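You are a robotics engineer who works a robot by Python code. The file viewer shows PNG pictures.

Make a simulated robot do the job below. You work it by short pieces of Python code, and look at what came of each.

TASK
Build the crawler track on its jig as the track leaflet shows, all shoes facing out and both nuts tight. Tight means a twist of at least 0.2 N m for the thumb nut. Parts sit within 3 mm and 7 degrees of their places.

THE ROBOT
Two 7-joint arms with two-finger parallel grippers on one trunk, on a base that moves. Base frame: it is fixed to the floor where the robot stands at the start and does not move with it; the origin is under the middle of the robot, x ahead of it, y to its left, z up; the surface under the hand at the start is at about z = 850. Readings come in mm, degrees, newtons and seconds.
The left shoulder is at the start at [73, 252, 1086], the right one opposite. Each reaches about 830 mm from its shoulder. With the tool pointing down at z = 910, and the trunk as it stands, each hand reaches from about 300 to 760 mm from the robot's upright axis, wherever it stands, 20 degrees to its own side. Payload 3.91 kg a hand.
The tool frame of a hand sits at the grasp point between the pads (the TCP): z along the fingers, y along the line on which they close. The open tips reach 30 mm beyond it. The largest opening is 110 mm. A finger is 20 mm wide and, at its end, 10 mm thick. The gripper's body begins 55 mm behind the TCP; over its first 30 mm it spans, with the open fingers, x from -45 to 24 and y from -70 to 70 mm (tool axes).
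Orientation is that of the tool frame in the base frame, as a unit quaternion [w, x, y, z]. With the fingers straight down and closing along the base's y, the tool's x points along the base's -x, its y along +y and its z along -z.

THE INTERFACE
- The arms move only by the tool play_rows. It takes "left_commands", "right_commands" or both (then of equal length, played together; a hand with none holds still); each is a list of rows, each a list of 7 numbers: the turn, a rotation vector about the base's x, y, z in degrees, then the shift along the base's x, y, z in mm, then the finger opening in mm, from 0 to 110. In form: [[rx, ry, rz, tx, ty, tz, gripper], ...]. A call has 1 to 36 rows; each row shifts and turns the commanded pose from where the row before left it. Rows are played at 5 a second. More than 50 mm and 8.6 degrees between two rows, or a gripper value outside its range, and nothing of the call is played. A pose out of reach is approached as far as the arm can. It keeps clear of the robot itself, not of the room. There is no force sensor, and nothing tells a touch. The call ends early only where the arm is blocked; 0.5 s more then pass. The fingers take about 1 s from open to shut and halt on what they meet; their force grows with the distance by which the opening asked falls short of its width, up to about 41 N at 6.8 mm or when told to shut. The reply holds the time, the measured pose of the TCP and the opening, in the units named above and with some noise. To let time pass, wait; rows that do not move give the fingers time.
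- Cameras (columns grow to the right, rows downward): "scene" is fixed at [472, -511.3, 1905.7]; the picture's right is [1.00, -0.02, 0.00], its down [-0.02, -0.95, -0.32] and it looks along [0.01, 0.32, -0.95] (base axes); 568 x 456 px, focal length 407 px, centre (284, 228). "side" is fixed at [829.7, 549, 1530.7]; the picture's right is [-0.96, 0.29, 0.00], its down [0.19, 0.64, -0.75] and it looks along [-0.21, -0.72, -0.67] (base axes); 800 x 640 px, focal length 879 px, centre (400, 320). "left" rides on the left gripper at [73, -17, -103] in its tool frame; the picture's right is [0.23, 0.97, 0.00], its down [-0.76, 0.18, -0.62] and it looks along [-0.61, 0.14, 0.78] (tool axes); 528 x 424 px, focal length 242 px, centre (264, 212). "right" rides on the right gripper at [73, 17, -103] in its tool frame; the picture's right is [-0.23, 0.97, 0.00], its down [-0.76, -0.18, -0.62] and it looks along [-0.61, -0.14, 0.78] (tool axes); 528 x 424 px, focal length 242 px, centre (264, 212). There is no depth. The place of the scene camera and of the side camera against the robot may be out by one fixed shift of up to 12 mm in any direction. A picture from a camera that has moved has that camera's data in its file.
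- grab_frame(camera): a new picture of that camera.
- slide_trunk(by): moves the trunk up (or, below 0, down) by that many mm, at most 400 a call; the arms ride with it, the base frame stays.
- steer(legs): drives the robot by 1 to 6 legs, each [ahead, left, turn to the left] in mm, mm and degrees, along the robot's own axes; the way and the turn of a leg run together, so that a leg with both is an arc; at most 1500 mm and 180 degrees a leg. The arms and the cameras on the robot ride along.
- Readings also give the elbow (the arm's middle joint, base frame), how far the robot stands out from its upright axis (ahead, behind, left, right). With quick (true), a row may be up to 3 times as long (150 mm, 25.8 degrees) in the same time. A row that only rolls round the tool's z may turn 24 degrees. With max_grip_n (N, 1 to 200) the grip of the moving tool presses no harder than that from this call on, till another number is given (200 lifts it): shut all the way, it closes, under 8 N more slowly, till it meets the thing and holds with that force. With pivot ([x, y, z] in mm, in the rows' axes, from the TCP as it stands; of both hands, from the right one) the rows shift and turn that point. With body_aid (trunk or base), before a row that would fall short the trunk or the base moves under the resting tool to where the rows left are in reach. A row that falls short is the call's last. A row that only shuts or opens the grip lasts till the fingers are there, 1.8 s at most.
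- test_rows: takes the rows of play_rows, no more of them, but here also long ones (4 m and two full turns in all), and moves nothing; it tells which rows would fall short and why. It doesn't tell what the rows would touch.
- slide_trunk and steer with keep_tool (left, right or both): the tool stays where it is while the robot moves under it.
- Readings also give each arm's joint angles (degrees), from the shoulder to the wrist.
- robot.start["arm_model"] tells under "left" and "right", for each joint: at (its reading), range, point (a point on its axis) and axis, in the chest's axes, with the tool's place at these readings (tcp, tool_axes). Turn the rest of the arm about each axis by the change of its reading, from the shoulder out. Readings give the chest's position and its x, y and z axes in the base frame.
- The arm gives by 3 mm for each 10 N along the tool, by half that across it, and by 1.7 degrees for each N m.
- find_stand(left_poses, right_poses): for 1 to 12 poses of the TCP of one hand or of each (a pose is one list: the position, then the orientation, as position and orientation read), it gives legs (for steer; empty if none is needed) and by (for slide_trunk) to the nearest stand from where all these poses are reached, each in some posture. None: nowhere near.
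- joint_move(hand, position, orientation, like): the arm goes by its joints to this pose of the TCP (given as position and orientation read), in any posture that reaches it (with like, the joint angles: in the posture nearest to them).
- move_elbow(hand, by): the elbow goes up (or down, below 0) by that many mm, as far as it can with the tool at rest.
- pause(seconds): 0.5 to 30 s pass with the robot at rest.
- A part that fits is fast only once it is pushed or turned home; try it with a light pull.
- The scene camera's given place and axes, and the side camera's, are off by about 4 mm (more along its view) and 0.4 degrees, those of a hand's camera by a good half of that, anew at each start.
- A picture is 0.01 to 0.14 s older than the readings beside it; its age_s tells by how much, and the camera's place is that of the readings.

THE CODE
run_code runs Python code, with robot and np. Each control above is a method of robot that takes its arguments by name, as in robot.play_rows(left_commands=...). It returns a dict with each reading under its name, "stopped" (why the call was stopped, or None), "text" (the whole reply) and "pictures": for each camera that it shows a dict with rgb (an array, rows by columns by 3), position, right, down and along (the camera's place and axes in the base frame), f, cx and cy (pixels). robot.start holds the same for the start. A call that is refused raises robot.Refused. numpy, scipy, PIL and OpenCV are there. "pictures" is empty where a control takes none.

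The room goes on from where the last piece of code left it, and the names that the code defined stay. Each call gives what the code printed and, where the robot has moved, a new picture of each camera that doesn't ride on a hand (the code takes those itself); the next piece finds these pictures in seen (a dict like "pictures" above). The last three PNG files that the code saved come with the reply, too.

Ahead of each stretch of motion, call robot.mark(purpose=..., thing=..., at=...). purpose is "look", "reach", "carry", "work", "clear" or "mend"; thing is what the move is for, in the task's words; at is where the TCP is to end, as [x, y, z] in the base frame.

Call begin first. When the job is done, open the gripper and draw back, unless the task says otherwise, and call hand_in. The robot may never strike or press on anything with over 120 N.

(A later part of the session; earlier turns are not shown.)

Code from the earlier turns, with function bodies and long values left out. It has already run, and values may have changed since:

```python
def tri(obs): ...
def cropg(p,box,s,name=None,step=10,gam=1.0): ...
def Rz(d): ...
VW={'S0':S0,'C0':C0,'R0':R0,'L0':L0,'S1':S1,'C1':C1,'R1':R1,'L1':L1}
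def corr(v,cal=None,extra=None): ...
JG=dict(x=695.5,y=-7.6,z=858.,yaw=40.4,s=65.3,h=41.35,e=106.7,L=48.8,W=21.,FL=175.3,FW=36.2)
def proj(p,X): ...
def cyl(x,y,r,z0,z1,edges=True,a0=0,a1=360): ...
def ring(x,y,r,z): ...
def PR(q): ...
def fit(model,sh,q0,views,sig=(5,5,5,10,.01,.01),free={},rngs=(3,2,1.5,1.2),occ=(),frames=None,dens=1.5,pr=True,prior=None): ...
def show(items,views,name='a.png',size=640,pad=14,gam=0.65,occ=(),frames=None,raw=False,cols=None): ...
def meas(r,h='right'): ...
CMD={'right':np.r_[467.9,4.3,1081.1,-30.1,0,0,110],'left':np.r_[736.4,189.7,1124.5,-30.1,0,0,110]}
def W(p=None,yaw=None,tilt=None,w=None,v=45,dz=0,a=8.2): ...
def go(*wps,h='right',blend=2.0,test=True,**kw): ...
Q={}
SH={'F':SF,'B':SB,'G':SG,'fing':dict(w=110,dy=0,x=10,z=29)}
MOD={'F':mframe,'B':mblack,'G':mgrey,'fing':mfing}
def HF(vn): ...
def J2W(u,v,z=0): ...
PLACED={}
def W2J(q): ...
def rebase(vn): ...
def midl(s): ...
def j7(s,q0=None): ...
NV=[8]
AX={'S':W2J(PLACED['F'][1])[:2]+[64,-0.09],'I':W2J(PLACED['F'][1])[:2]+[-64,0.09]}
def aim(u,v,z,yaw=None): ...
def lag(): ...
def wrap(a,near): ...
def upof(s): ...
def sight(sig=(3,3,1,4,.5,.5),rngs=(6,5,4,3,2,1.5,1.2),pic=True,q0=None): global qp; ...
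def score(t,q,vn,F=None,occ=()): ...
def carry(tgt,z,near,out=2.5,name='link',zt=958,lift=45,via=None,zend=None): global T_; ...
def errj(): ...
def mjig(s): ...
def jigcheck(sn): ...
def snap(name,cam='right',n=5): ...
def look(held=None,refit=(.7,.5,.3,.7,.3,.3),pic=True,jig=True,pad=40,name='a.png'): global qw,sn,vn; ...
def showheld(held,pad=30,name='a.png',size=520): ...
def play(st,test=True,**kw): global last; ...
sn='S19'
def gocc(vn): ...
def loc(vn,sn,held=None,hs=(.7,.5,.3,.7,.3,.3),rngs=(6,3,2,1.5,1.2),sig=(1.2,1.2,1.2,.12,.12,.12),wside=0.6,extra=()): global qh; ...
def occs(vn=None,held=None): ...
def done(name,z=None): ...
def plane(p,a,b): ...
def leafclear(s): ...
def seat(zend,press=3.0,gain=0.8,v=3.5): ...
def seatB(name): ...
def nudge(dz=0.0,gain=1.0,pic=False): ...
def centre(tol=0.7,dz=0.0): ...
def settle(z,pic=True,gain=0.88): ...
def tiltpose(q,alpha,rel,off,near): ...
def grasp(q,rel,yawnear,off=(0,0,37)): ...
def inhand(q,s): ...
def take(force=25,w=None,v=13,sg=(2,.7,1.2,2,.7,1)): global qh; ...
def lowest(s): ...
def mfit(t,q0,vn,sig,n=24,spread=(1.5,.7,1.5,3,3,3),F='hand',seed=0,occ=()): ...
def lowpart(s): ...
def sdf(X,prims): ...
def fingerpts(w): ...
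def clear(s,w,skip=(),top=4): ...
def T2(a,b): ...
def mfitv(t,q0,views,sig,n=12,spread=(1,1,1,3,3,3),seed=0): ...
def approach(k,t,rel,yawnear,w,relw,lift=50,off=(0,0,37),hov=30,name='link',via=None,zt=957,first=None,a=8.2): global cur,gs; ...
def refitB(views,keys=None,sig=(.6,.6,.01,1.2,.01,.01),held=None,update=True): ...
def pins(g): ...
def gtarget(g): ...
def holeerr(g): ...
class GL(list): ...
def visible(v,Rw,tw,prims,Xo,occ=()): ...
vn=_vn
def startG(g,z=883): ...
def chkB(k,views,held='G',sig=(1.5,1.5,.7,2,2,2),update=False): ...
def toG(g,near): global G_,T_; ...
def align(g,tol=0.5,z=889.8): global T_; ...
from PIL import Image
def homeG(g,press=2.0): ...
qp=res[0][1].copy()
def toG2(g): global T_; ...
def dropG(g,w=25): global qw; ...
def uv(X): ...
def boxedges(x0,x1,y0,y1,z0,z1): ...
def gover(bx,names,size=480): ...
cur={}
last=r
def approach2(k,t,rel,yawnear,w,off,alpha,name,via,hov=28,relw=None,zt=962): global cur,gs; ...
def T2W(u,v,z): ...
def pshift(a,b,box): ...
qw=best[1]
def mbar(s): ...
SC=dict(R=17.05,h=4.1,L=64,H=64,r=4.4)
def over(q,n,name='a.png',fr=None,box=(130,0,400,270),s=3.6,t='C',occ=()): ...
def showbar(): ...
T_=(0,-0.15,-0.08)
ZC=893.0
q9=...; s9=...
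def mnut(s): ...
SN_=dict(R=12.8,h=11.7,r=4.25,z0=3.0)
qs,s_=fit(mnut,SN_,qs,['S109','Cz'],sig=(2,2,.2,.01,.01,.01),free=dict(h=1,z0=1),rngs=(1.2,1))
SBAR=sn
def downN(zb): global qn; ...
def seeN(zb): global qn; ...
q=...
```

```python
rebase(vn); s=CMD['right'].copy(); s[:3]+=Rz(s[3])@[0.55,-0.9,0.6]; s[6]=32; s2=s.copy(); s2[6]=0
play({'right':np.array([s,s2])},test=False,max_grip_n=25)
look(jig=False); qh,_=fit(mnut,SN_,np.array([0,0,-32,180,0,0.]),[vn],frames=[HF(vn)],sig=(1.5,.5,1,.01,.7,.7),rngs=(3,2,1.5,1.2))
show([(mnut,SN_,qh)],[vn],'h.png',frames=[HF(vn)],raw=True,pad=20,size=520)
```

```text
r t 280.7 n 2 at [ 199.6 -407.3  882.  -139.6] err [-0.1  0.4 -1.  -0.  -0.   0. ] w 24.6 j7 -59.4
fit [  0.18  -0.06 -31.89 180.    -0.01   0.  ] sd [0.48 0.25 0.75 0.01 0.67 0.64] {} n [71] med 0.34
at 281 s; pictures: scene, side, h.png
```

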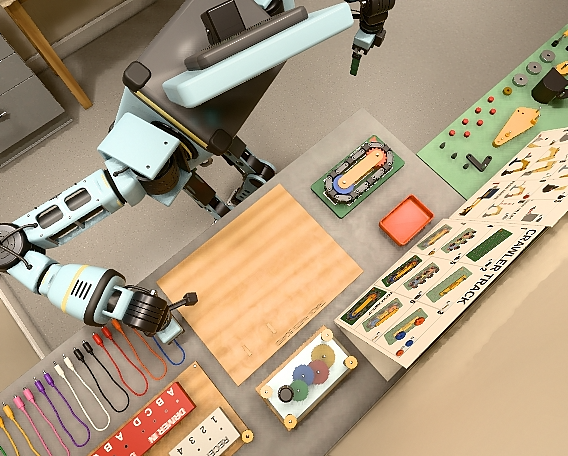

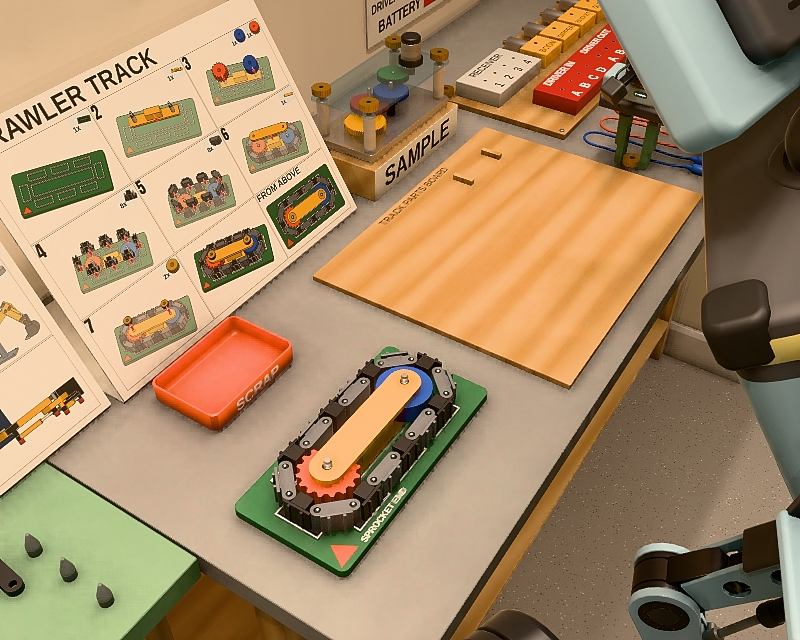

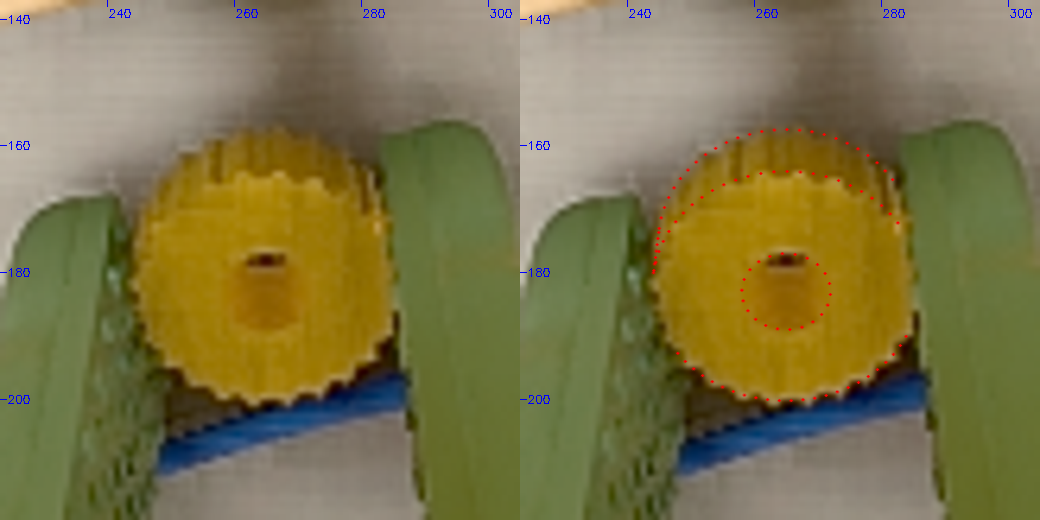

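```python
PLACED['C']=('C',np.r_[J2W(0.2,-0.1,892.9),JG['yaw']-0.2,0,0])
qh[4:6]=0
def toN(ax,yaw,via,z=912):
    global T_
    tg=np.r_[J2W(*ax,z-qh[2]),yaw,0,0]; tg[:2]-=(Rz(yaw)@[qh[0],qh[1],0])[:2]; print('IK',j7(tg,np.r_[last['right_joint angles'][:6],-140]))
    T_=(ax[0],ax[1],yaw+180-JG['yaw'])
    robot.mark(purpose='carry',thing='thumb nut',at=[float(tg[0]),float(tg[1]),float(905-qh[2])])
    go(*via(tg),W(np.r_[tg[:2],tg[2]+12],yaw,[0,0],v=25),W(tg[:3],v=12)); look('N',refit=(.7,.4,.7,.01,.3,.3),pad=22); print(errj().round(2))
AX['I']=(-64.0,-0.05); AX['S']=(64.05,-0.12)
toN(AX['I'],38,lambda tg:[W(dz=45,v=20,yaw=-125),W([440,-295,962],-48),W(np.r_[tg[:2]-[14,16],962],32)])
```

```text
IK (array([ 129,   12,  -91,   99,  -82,   89, -161]), np.float64(0.0), array([ 458., -282., 1132.]))
r t 286.2 n 26 at [649.7 -41.2 943.6  37.8] err [-1.8  0.5 -0.3 -0.2 -0.3 -0.2] w 24.6 j7 -159.8
R132 loc d [-0.1 -0.4  0.1] sd [0.18 0.18 0.45]  lines:7/0.05 stat:1447/0.36 held:81/0.28 side:21/0.42 | st-cmd [-1.19  0.29 -0.45 -0.11 -0.35 -0.2 ] | qh [  0.12   0.01 -31.82 180.    -0.01   0.01]
[ -0.82   0.84 911.62  -0.11  -0.36  -0.19]
at 286 s; pictures: scene, side, a.png
```

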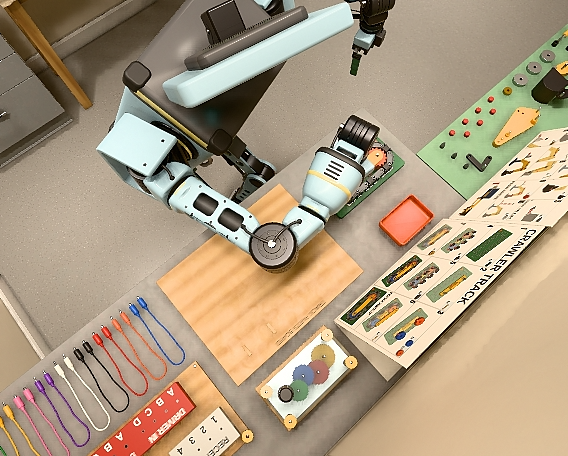

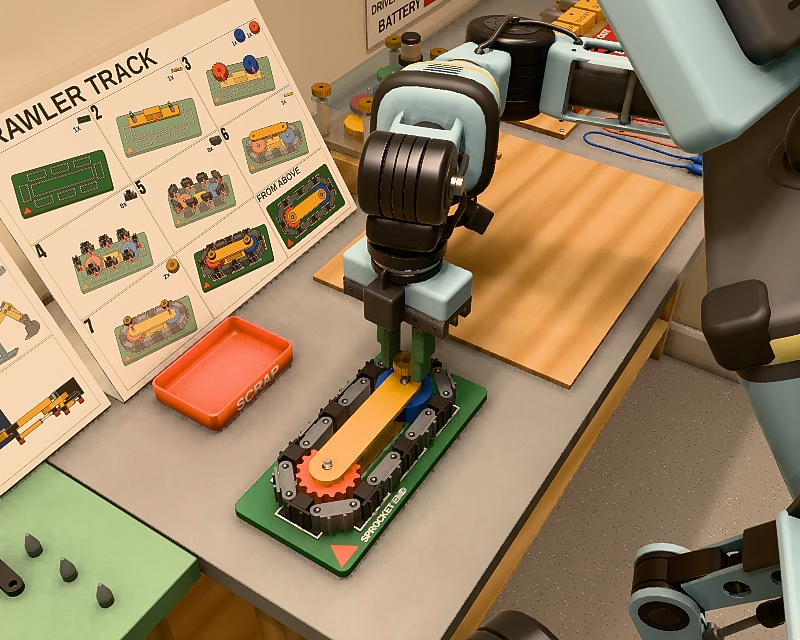

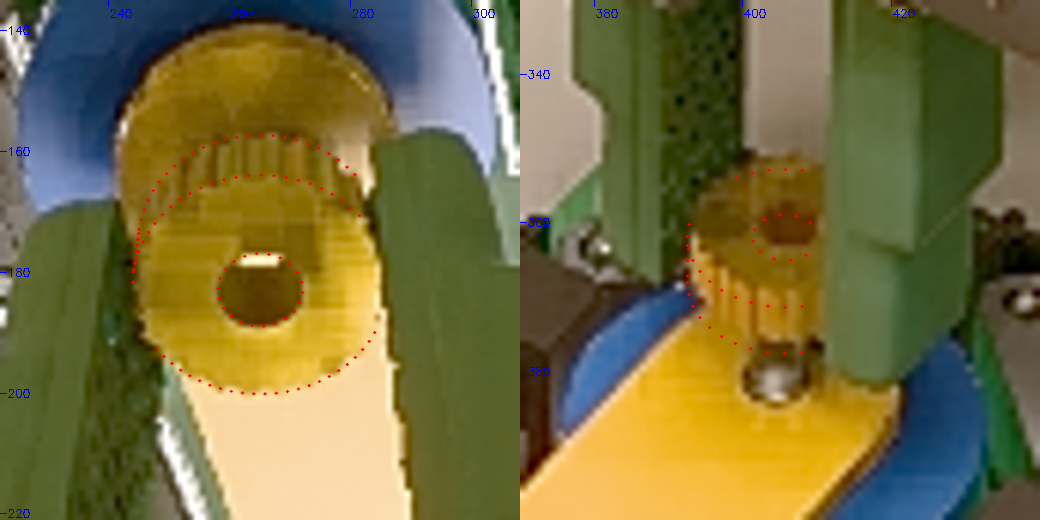

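```python
def blob(n,c,r,dark=True):
    a=VW[n]['rgb'].astype(float).sum(2); x0,y0=int(c[0]-r-2),int(c[1]-r-2); A=a[y0:y0+int(2*r+6),x0:x0+int(2*r+6)]
    Y,X=np.mgrid[:A.shape[0],:A.shape[1]]; m=np.hypot(X+x0+.5-c[0],Y+y0+.5-c[1])<r
    lo,hi=np.percentile(A[m],[10,90]); w=np.clip((hi-A)/(hi-lo) if dark else (A-lo)/(hi-lo),0,1); w=np.clip((w-.3)/.5,0,1)*m
    return np.array([(w*(X+x0+.5)).sum(),(w*(Y+y0+.5)).sum()])/w.sum()
ims=[cropg(VW[sn],(388,345,424,390),16,step=5,gam=.6),cropg(VW[SBAR],(388,345,424,390),16,step=5,gam=.9)]; Image.fromarray(np.hstack(ims)).save('a.png')
hs=blob(sn,(405.7,360.3),5.2); print(hs)
v=corr(VW[vn]); sv=corr(VW[sn]); R,t=PR(qw); hh=proj(v,(t+R@[0,0,11.6])[None])[0]
X,e=tri([(v,*hh),(sv,*hs)]); print(W2J(np.r_[X,0,0,0])[:3].round(2),e, inhand(np.r_[X,0,0,0],VW[vn]['st'])[:3].round(2))
Rt,tt,w=VW[vn]['tcp']; print(proj(sv,np.array([[x,s*(w/2+y),29.5] for s in(-1,1) for y in(0,10) for x in(-10,10)])@Rt.T+tt).round(1))
print(proj(sv,np.array([J2W(*AX['I'],905.7)])).round(2))
```

```text
[406.15475591 359.85178661]
[-65.84   0.96 925.14] [array([-0.3,  0.2]), array([0.2, 0.1])] [ -0.92   0.04 -18.3 ]
[[389.6 369.3]
 [401.4 357.7]
 [381.4 365.1]
 [393.2 353.6]
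 [410.1 379.8]
 [421.7 367.9]
 [418.6 384.1]
 [430.1 372.1]]
[[404.42 374.7 ]]
at 286 s; pictures: a.png
```

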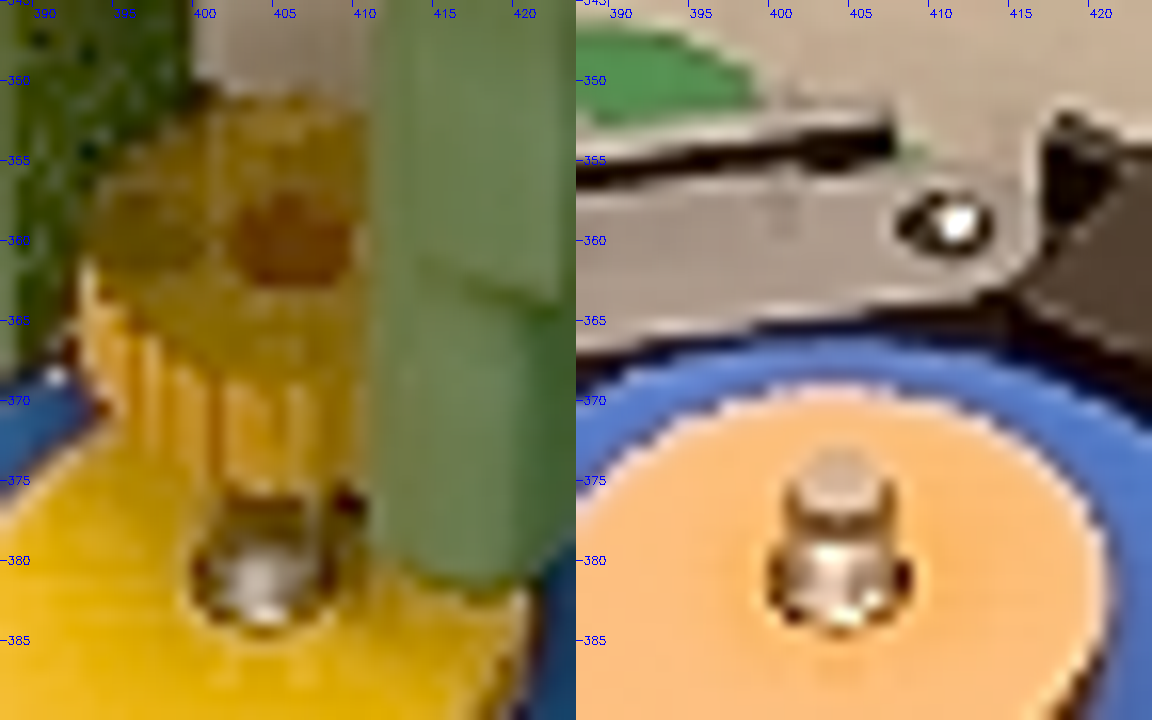

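```python
SN_.update(R=12.7,h=13.0,r=4.22,z0=4.4)
qh=np.array([-0.9,0.04,-31.3,180,0,0]); look('N',refit=(.3,.3,.4,.01,.1,.1),pad=22); print(errj().round(2))
rebase(vn); s=aim(*T_[:2],907.0,T_[2]); s[:2]=CMD['right'][:2]+0.8*(s[:2]-CMD['right'][:2])
go(W(s[:3]+[0,0,1.8],s[3],s[4:6],v=3),W(s[:3],v=2),blend=1); look('N',refit=(.2,.2,.3,.01,.1,.1),pad=22); print('ERR',errj().round(2))
```

```text
R133 loc d [-0.  -0.4  0.1] sd [0.17 0.17 0.36]  lines:7/0.04 stat:1449/0.36 held:83/0.27 side:36/0.21 | st-cmd [-1.14  0.27 -0.5  -0.11 -0.35 -0.19] | qh [ -0.93   0.19 -31.39 180.    -0.     0.  ]
[ -1.85   1.03 912.    -0.11  -0.35  -0.19]
r t 287.3 n 4 at [652.6 -41.7 939.2  37.9] err [ 0.5 -0.5  0.8 -0.1  0.2  0.2] w 24.6 j7 -160.4
R134 loc d [-0.1  0.2 -0.7] sd [0.16 0.17 0.32]  lines:7/0.07 stat:1426/0.38 held:75/0.31 side:37/0.20 | st-cmd [ 0.31 -0.22 -0.25 -0.08  0.15  0.23] | qh [ -0.91   0.23 -31.47 180.    -0.01   0.  ]
ERR [ -0.28   0.06 906.67  -0.08   0.15   0.23]
at 287 s; pictures: scene, side, a.png
```

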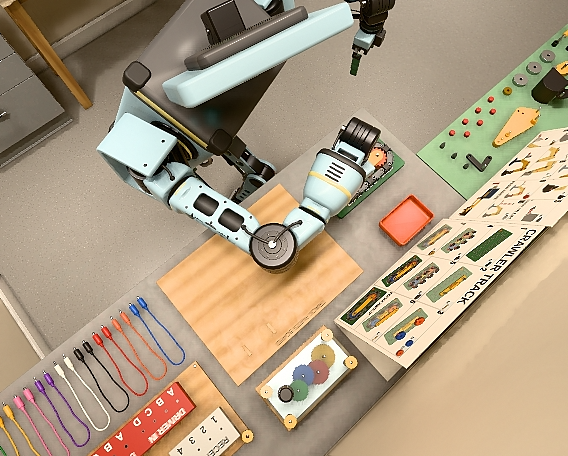

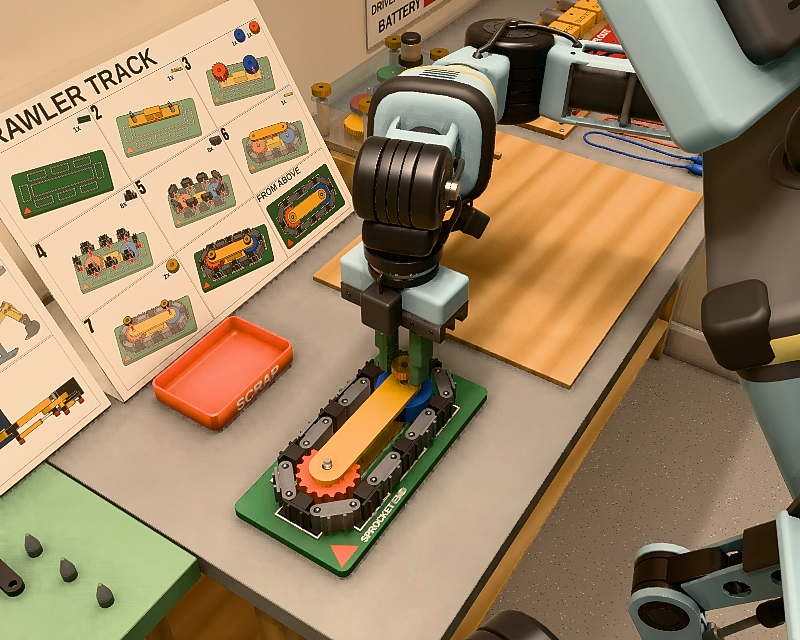

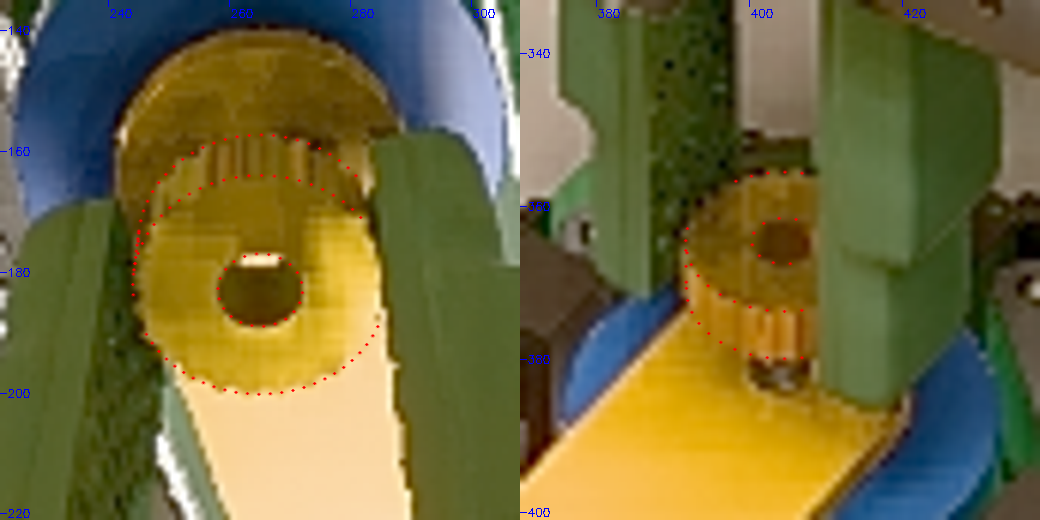

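```python
robot.mark(purpose='work',thing='thumb nut',at=[float(x) for x in J2W(*AX['I'],897-qh[2])])
rebase(vn); go(W(dz=-5.5,v=1.6),blend=1); look('N',refit=(.2,.2,.4,.01,.3,.3),pad=22); print('ERR',errj().round(2)); print(last["right joints allow a turn about the tool's z of"])
```

```text
r t 288.4 n 5 at [652.5 -40.7 932.2  37.9] err [ 0.1  0.7 -0.4  0.   0.1 -0.2] w 24.6 j7 -160.4
R135 loc d [-0.4 -0.6  0.1] sd [0.15 0.15 0.3 ]  lines:10/0.05 stat:1367/0.38 held:78/0.31 side:38/0.18 | st-cmd [-0.05  0.24  0.82  0.01  0.05 -0.08] | qh [ -0.87   0.24 -31.5  180.    -0.01   0.04]
ERR [ -0.07   0.27 901.95  -0.08   0.16   0.17]
[330.0, -10.0]
at 288 s; pictures: scene, side, a.png
```

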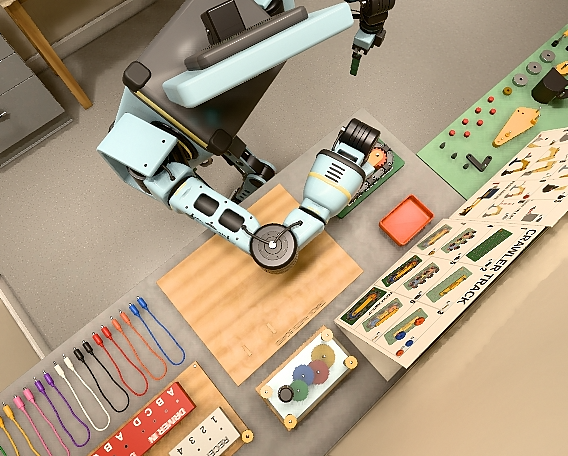

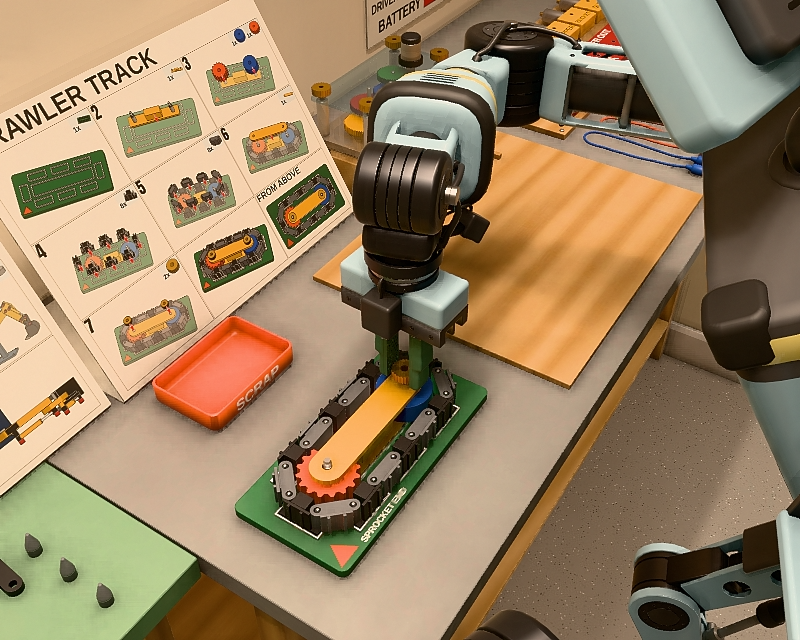

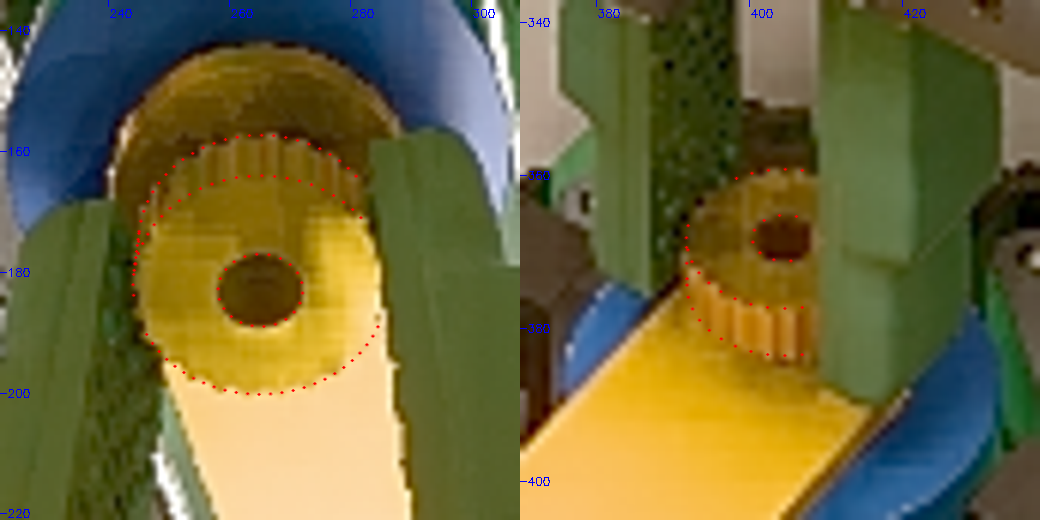

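```python
go(W(dz=-2.2,v=1.2),blend=1); look('N',refit=(.2,.2,.4,.01,.3,.3),pad=22); print('ERR',errj().round(2))
```

```text
r t 289.1 n 3 at [652.3 -40.6 932.1  37.9] err [-0.1  0.8  1.7  0.  -0.  -0.2] w 24.6 j7 -160.3
R136 loc d [-0.4 -0.5  0.1] sd [0.15 0.16 0.31]  lines:7/0.03 stat:1387/0.39 held:77/0.30 side:37/0.17 | st-cmd [-0.24  0.37  3.    0.01 -0.04 -0.15] | qh [ -0.86   0.23 -31.52 180.    -0.     0.06]
ERR [ -0.13   0.44 901.93  -0.07   0.07   0.13]
at 289 s; pictures: scene, side, a.png
```

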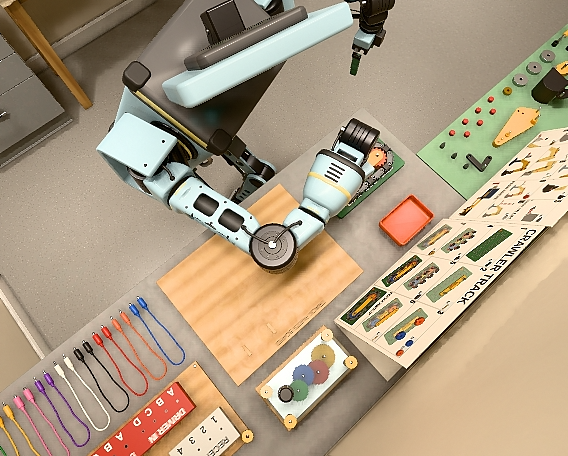

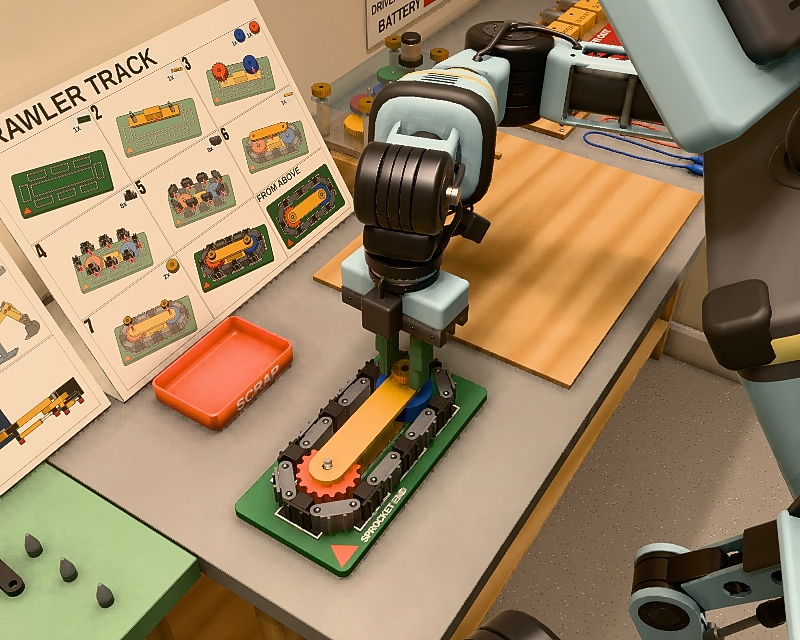

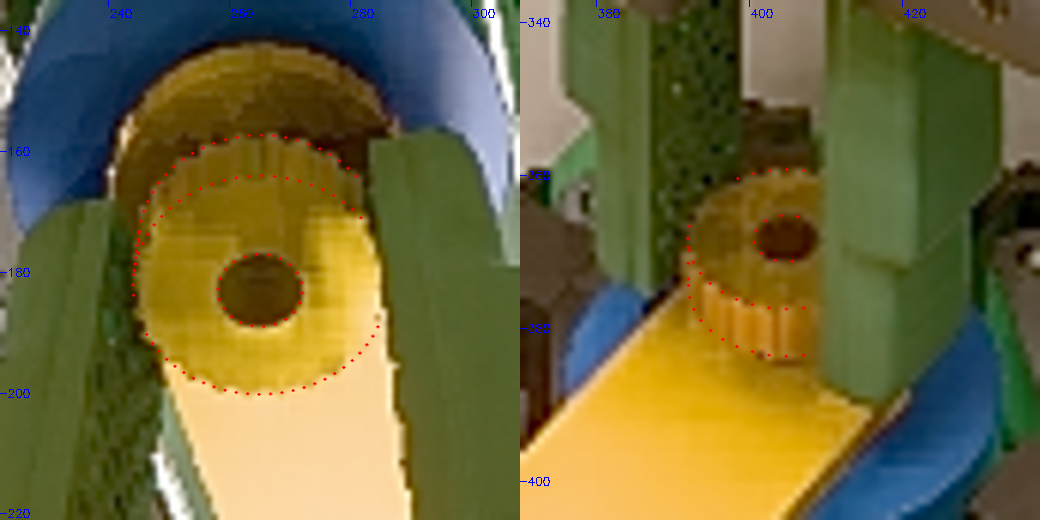

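```python
def turn(deg,e=(0,0),w=0,step=20.5,**kw):
    """roll about the nut's axis; deg<0 is clockwise from above"""
    global last
    n=int(np.ceil(abs(deg)/step))+1; a=np.ones(n); a[0]=a[-1]=0.5; a=a/a.sum()*deg
    c=CMD['right']; pv=Rz(c[3])@[e[0],e[1],0]; args=dict(right_commands=[[0,0,float(x),0,0,0,w] for x in a],**kw)
    if np.hypot(*e)>0.05: args['pivot']=[float(x) for x in pv]
    r=robot.play_rows(**args); last=r
    c[:3]+=pv-Rz(c[3]+deg)@[e[0],e[1],0]; c[3]+=deg; c[4:6]=Rz(deg)[:2,:2]@c[4:6]; c[6]=w
    m=meas(r,'right'); print('t',r['t'],'n',n,'at',m[:4].round(1),'err',(m-c[:6]).round(2),'w',r['right_width'],'j7',r['right_joint angles'][6],r['stopped'])
    if r['stopped']: print(r['text'][:500]); raise RuntimeError('stopped')
try: turn(-160,qh[:2])
except robot.Refused as ex: print('refused',ex)
else:
    look('N',refit=(.2,.2,.4,.01,.3,.3),pad=22); print('ERR',errj().round(2))
```

```text
t 291.3 n 9 at [ 650.7  -41.1  932.6 -121.7] err [-0.26  1.29  2.16  0.39 -0.18 -0.  ] w 24.6 j7 -0.4 None
R137 loc d [-0.1 -0.2  0.5] sd [0.18 0.17 0.23]  lines:20/0.12 stat:1323/0.42 held:77/0.28 side:45/0.16 | st-cmd [ 0.09  1.11  2.96  0.38 -0.14  0.01] | qh [ -0.85   0.2  -31.48 180.     0.     0.06]
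ERR [   0.61    0.57  901.92 -159.7    -0.16   -0.3 ]
at 291 s; pictures: scene, side, a.png
```

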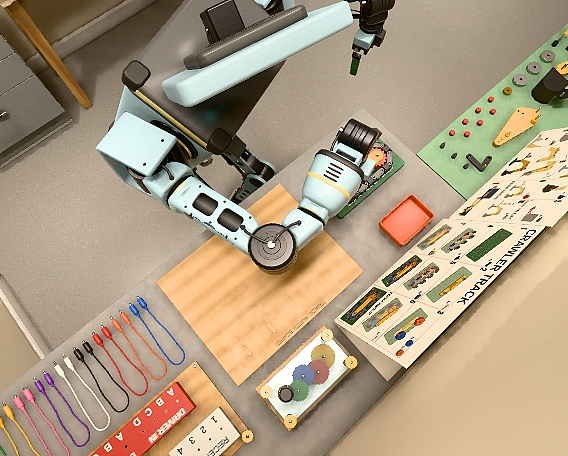

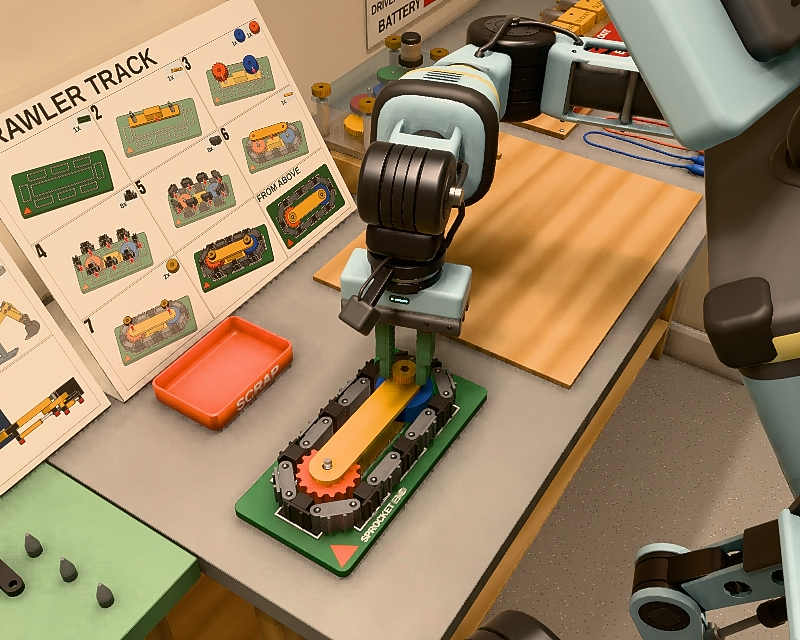

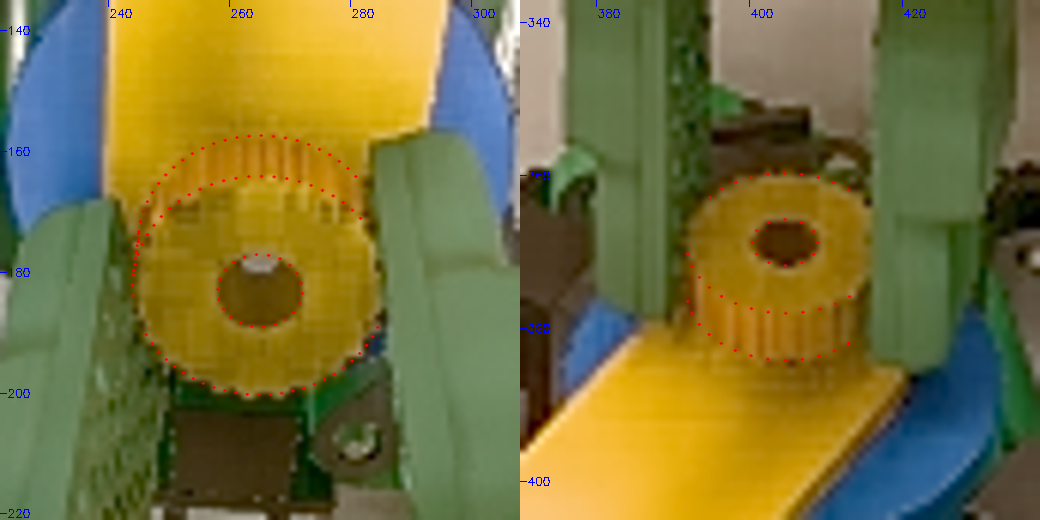

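```python
turn(-165,qh[:2]); look('N',refit=(.2,.2,.4,.01,.3,.3),pad=22); print('ERR',errj().round(2))
```

```text
t 293.6 n 10 at [ 650.5  -39.9  932.1 -286.6] err [-1.52  1.13  1.66  0.5   0.03 -0.11] w 24.6 j7 164.3 None
R138 loc d [ 0.4 -1.  -0.3] sd [0.15 0.15 0.29]  lines:4/0.13 stat:1603/0.34 held:82/0.32 side:47/0.10 | st-cmd [ 0.01  0.31  1.78  0.53  0.01 -0.15] | qh [ -0.81   0.25 -31.47 180.    -0.02   0.08]
ERR [ -0.05   0.27 900.75  35.44  -0.08   0.13]
at 294 s; pictures: scene, side, a.png
```

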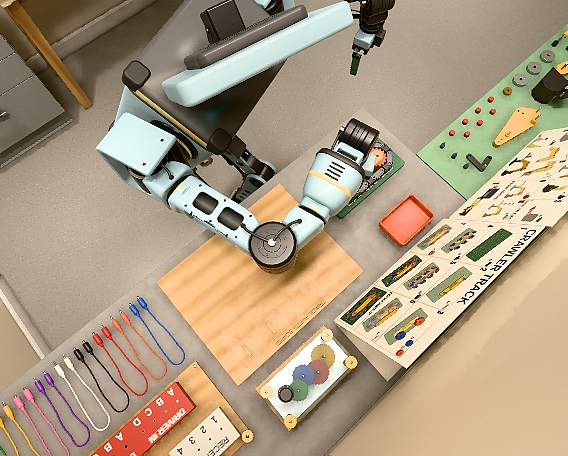

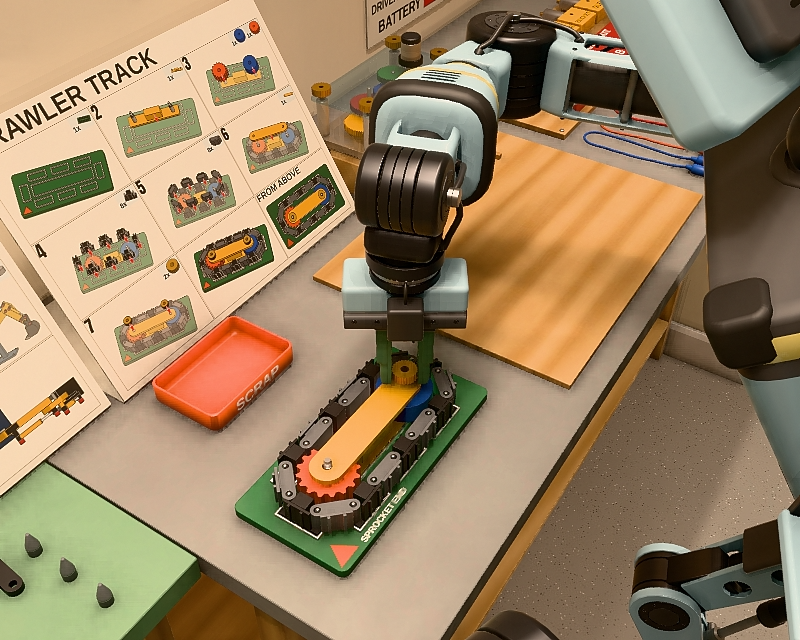

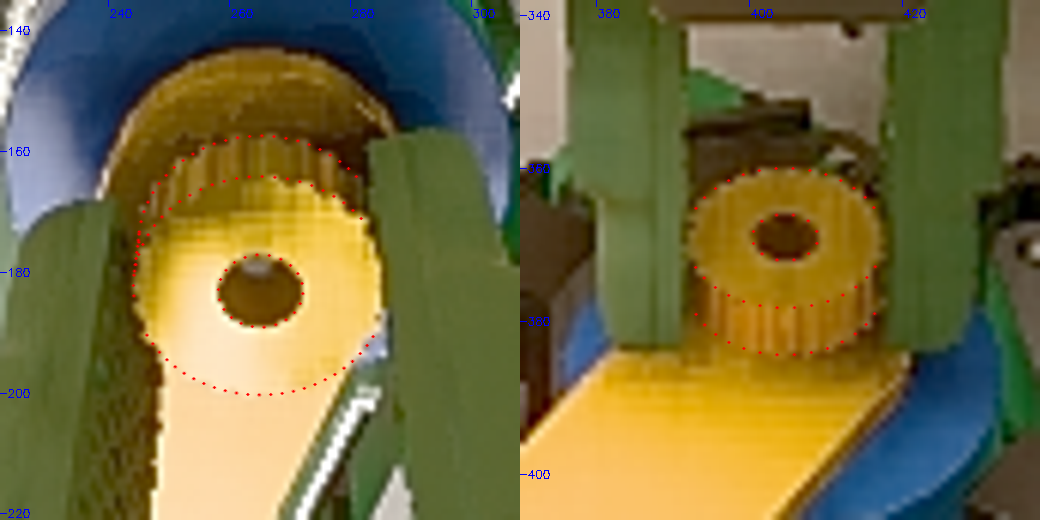

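```python
def rewind(deg,dz,e,w=33):
    global last
    c=CMD['right']; sh=Rz(c[3])@[e[0],e[1],0]; n=int(np.ceil((deg-16)/23.9))
    rows=([[0,0,0,0,0,float(dz),0]] if abs(dz)>0.3 else [])+[[0,0,0,0,0,0,w],[0,0,8,float(sh[0]),float(sh[1]),0,w]]+[[0,0,(deg-16)/n,0,0,0,w]]*n+[[0,0,8,0,0,0,w]]
    r=robot.play_rows(right_commands=rows); last=r
    c[:3]+=sh+[0,0,dz if abs(dz)>0.3 else 0]; c[3]+=deg; c[4:6]=Rz(deg)[:2,:2]@c[4:6]; c[6]=w
    m=meas(r,'right'); print('t',r['t'],'at',m[:4].round(1),'err',(m-c[:6]).round(2),'w',r['right_width'],'j7',r['right_joint angles'][6],r['stopped'])
    if r['stopped']: print(r['text'][:500]); raise RuntimeError('stopped')
def lookfree(q0):
    """hand and free nut, both from the pictures"""
    global qh
    NV[0]+=0; look(jig=True); qh=inhand(np.r_[q0[:3],VW[vn]['st'][3]+180,0,0],VW[vn]['st']); qh[3]=180
    look('N',refit=(1,1,1,.01,.2,.2),pad=22); print('nut',W2J(qw)[:3].round(2),'in hand',qh[:3].round(2))
qlast=qw.copy(); rewind(327,1.8,(qh[0],qh[1]*0.5)); lookfree(qlast)
```

```text
t 297.8 at [651.6 -40.4 933.6  40.5] err [-0.06  1.37  1.36  0.58  0.14 -0.01] w 32.7 j7 -163.0 None
R139 loc d [-0.3 -1.  -0.1] sd [0.19 0.17 0.35]  lines:13/0.15 stat:1242/0.39 | st-cmd [ 0.89 -0.01  0.87  0.5   0.09 -0.01] | qh 
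R140 loc d [-0.3 -1.  -0.1] sd [0.18 0.16 0.32]  lines:15/0.27 stat:1225/0.37 held:104/0.34 side:48/0.25 | st-cmd [ 0.83  0.01  0.86  0.49  0.09 -0.02] | qh [ -0.05   0.57 -31.87 180.    -0.31  -0.01]
nut [-63.55   0.06 901.23] in hand [ -0.05   0.57 -31.87]
at 298 s; pictures: scene, side, a.png
```

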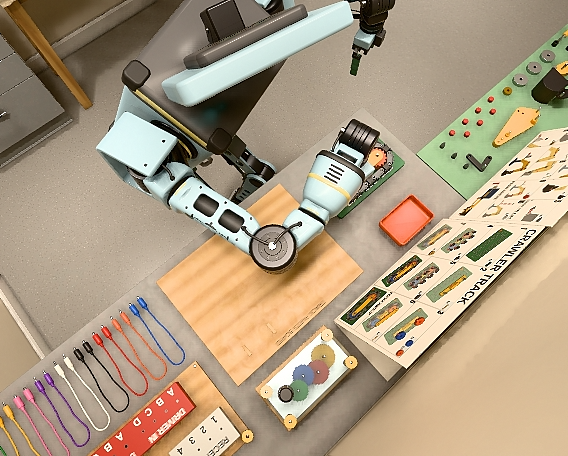

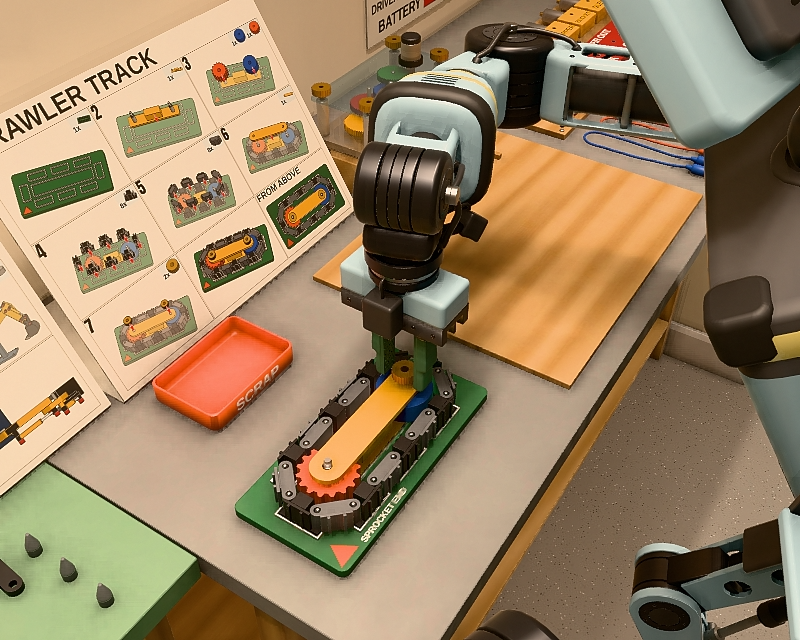

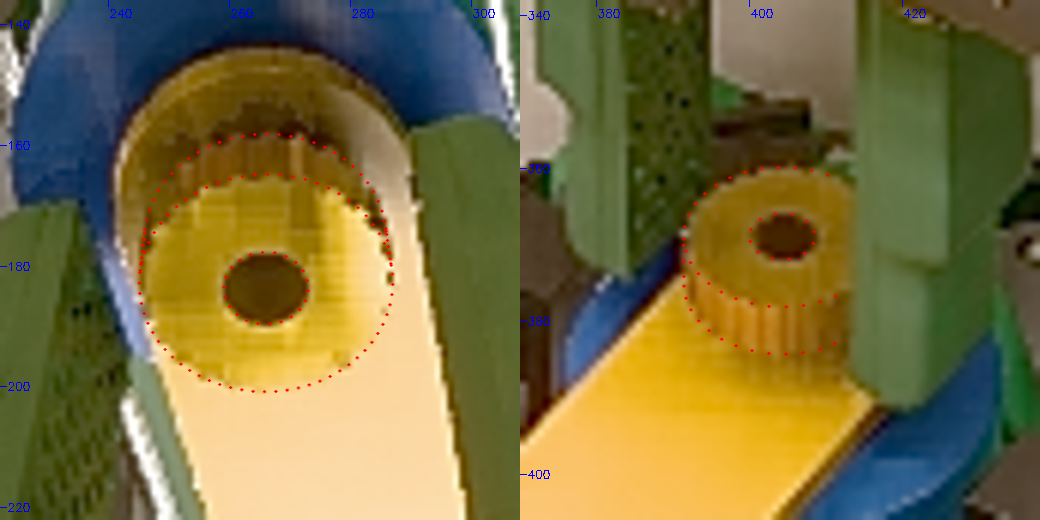

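```python
def stroke(deg,pre,force=25,e=(0,0)):
    global last,qh
    c=CMD['right']; pv=Rz(c[3])@[e[0],e[1],0]
    n=int(np.ceil((abs(deg)-24)/23.9)); a=[-12]+[(deg+24)/n]*n+[-12]
    rows=[[0,0,0,0,0,0,0],[0,0,0,0,0,-float(pre),0]]+[[0,0,float(x),0,0,0,0] for x in a]
    args=dict(right_commands=rows,max_grip_n=force)
    if np.hypot(*e)>0.25: args['pivot']=[float(x) for x in pv]
    else: pv*=0; e=(0,0)
    r=robot.play_rows(**args); last=r
    c[:3]+=pv-Rz(c[3]+deg)@[e[0],e[1],0]-[0,0,pre]; c[3]+=deg; c[4:6]=Rz(deg)[:2,:2]@c[4:6]; c[6]=0
    m=meas(r,'right'); print('t',r['t'],'at',m[:4].round(1),'err',(m-c[:6]).round(2),'w',r['right_width'],'j7',r['right_joint angles'][6],r['stopped'])
    if r['stopped']: print(r['text'][:500]); raise RuntimeError('stopped')
    qh[1]=0.22; qh[4:6]=0; look('N',refit=(.4,.2,.5,.01,.3,.3),pad=22); print('nut',W2J(qw)[:3].round(2))
rebase(vn); stroke(-327,2.5)
```

```text
t 302.0 at [ 650.7  -40.1  932.5 -286.7] err [-1.79  1.65  1.9  -0.07 -0.15 -0.21] w 25.0 j7 164.6 None
R141 loc d [-0.4 -1.4 -0.3] sd [0.15 0.16 0.32]  lines:6/0.10 stat:1579/0.34 held:78/0.34 side:51/0.17 | st-cmd [-1.11  0.32  0.84 -0.02 -0.2  -0.27] | qh [  0.02   0.18 -31.89 180.     0.02  -0.  ]
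nut [-64.27   0.4  899.55]
at 302 s; pictures: scene, side, a.png
```

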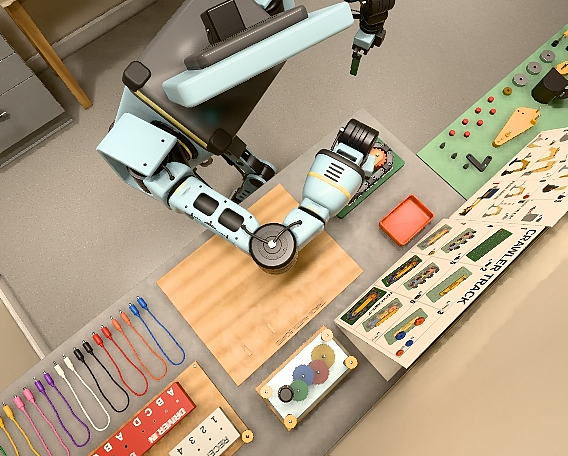

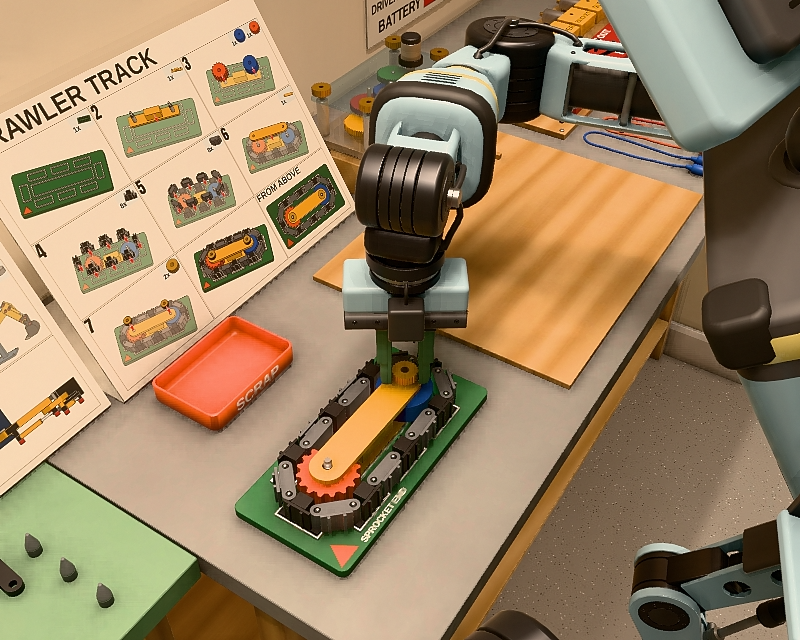

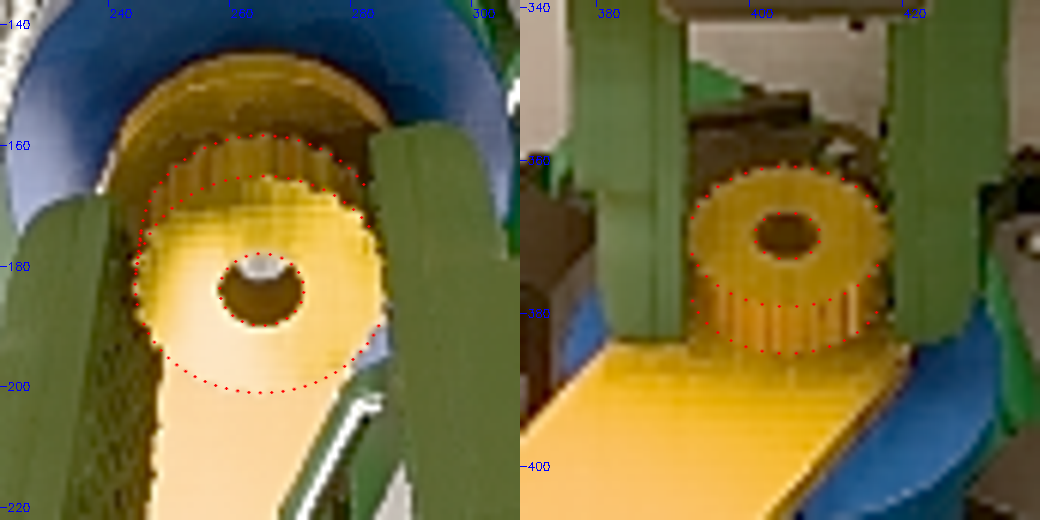

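```python
qlast=qw.copy(); rewind(327,0.5,(0,0)); lookfree(qlast); print(jigcheck(sn))
assert abs(qh[0])<0.9 and abs(qh[1])<1.2 and qh[2]<-30.6
rebase(vn); stroke(-327,2.5,e=(qh[0],0))
```

```text
t 306.1 at [651.  -40.1 930.8  40.2] err [-1.49  1.65 -0.3  -0.16 -0.02  0.23] w 33.1 j7 -162.9 None
R142 loc d [-0.5 -1.6 -0.2] sd [0.16 0.15 0.35]  lines:14/0.04 stat:1266/0.35 | st-cmd [-1.06 -0.18 -0.4  -0.11 -0.12  0.18] | qh 
R143 loc d [-0.5 -1.6 -0.2] sd [0.15 0.14 0.32]  lines:14/0.05 stat:1262/0.35 held:102/0.33 side:47/0.11 | st-cmd [-1.08 -0.18 -0.37 -0.11 -0.12  0.18] | qh [  0.46   0.14 -31.06 180.    -0.33  -0.22]
nut [-64.1    0.21 899.66] in hand [  0.46   0.14 -31.06]
(array([-0.03,  0.14, -0.03]), 38)
t 310.1 at [ 651.7  -41.4  930.1 -286.8] err [ 0.07  0.68  1.88 -0.12  0.21 -0.31] w 25.0 j7 164.4 None
R144 loc d [-0.1 -0.8  0.1] sd [0.14 0.15 0.33]  lines:5/0.07 stat:1526/0.39 held:78/0.32 side:50/0.17 | st-cmd [ 0.29 -0.2   1.18 -0.06  0.24 -0.31] | qh [  0.37   0.22 -30.89 180.     0.02  -0.  ]
nut [-64.07  -0.24 898.51]
at 310 s; pictures: scene, side, a.png
```

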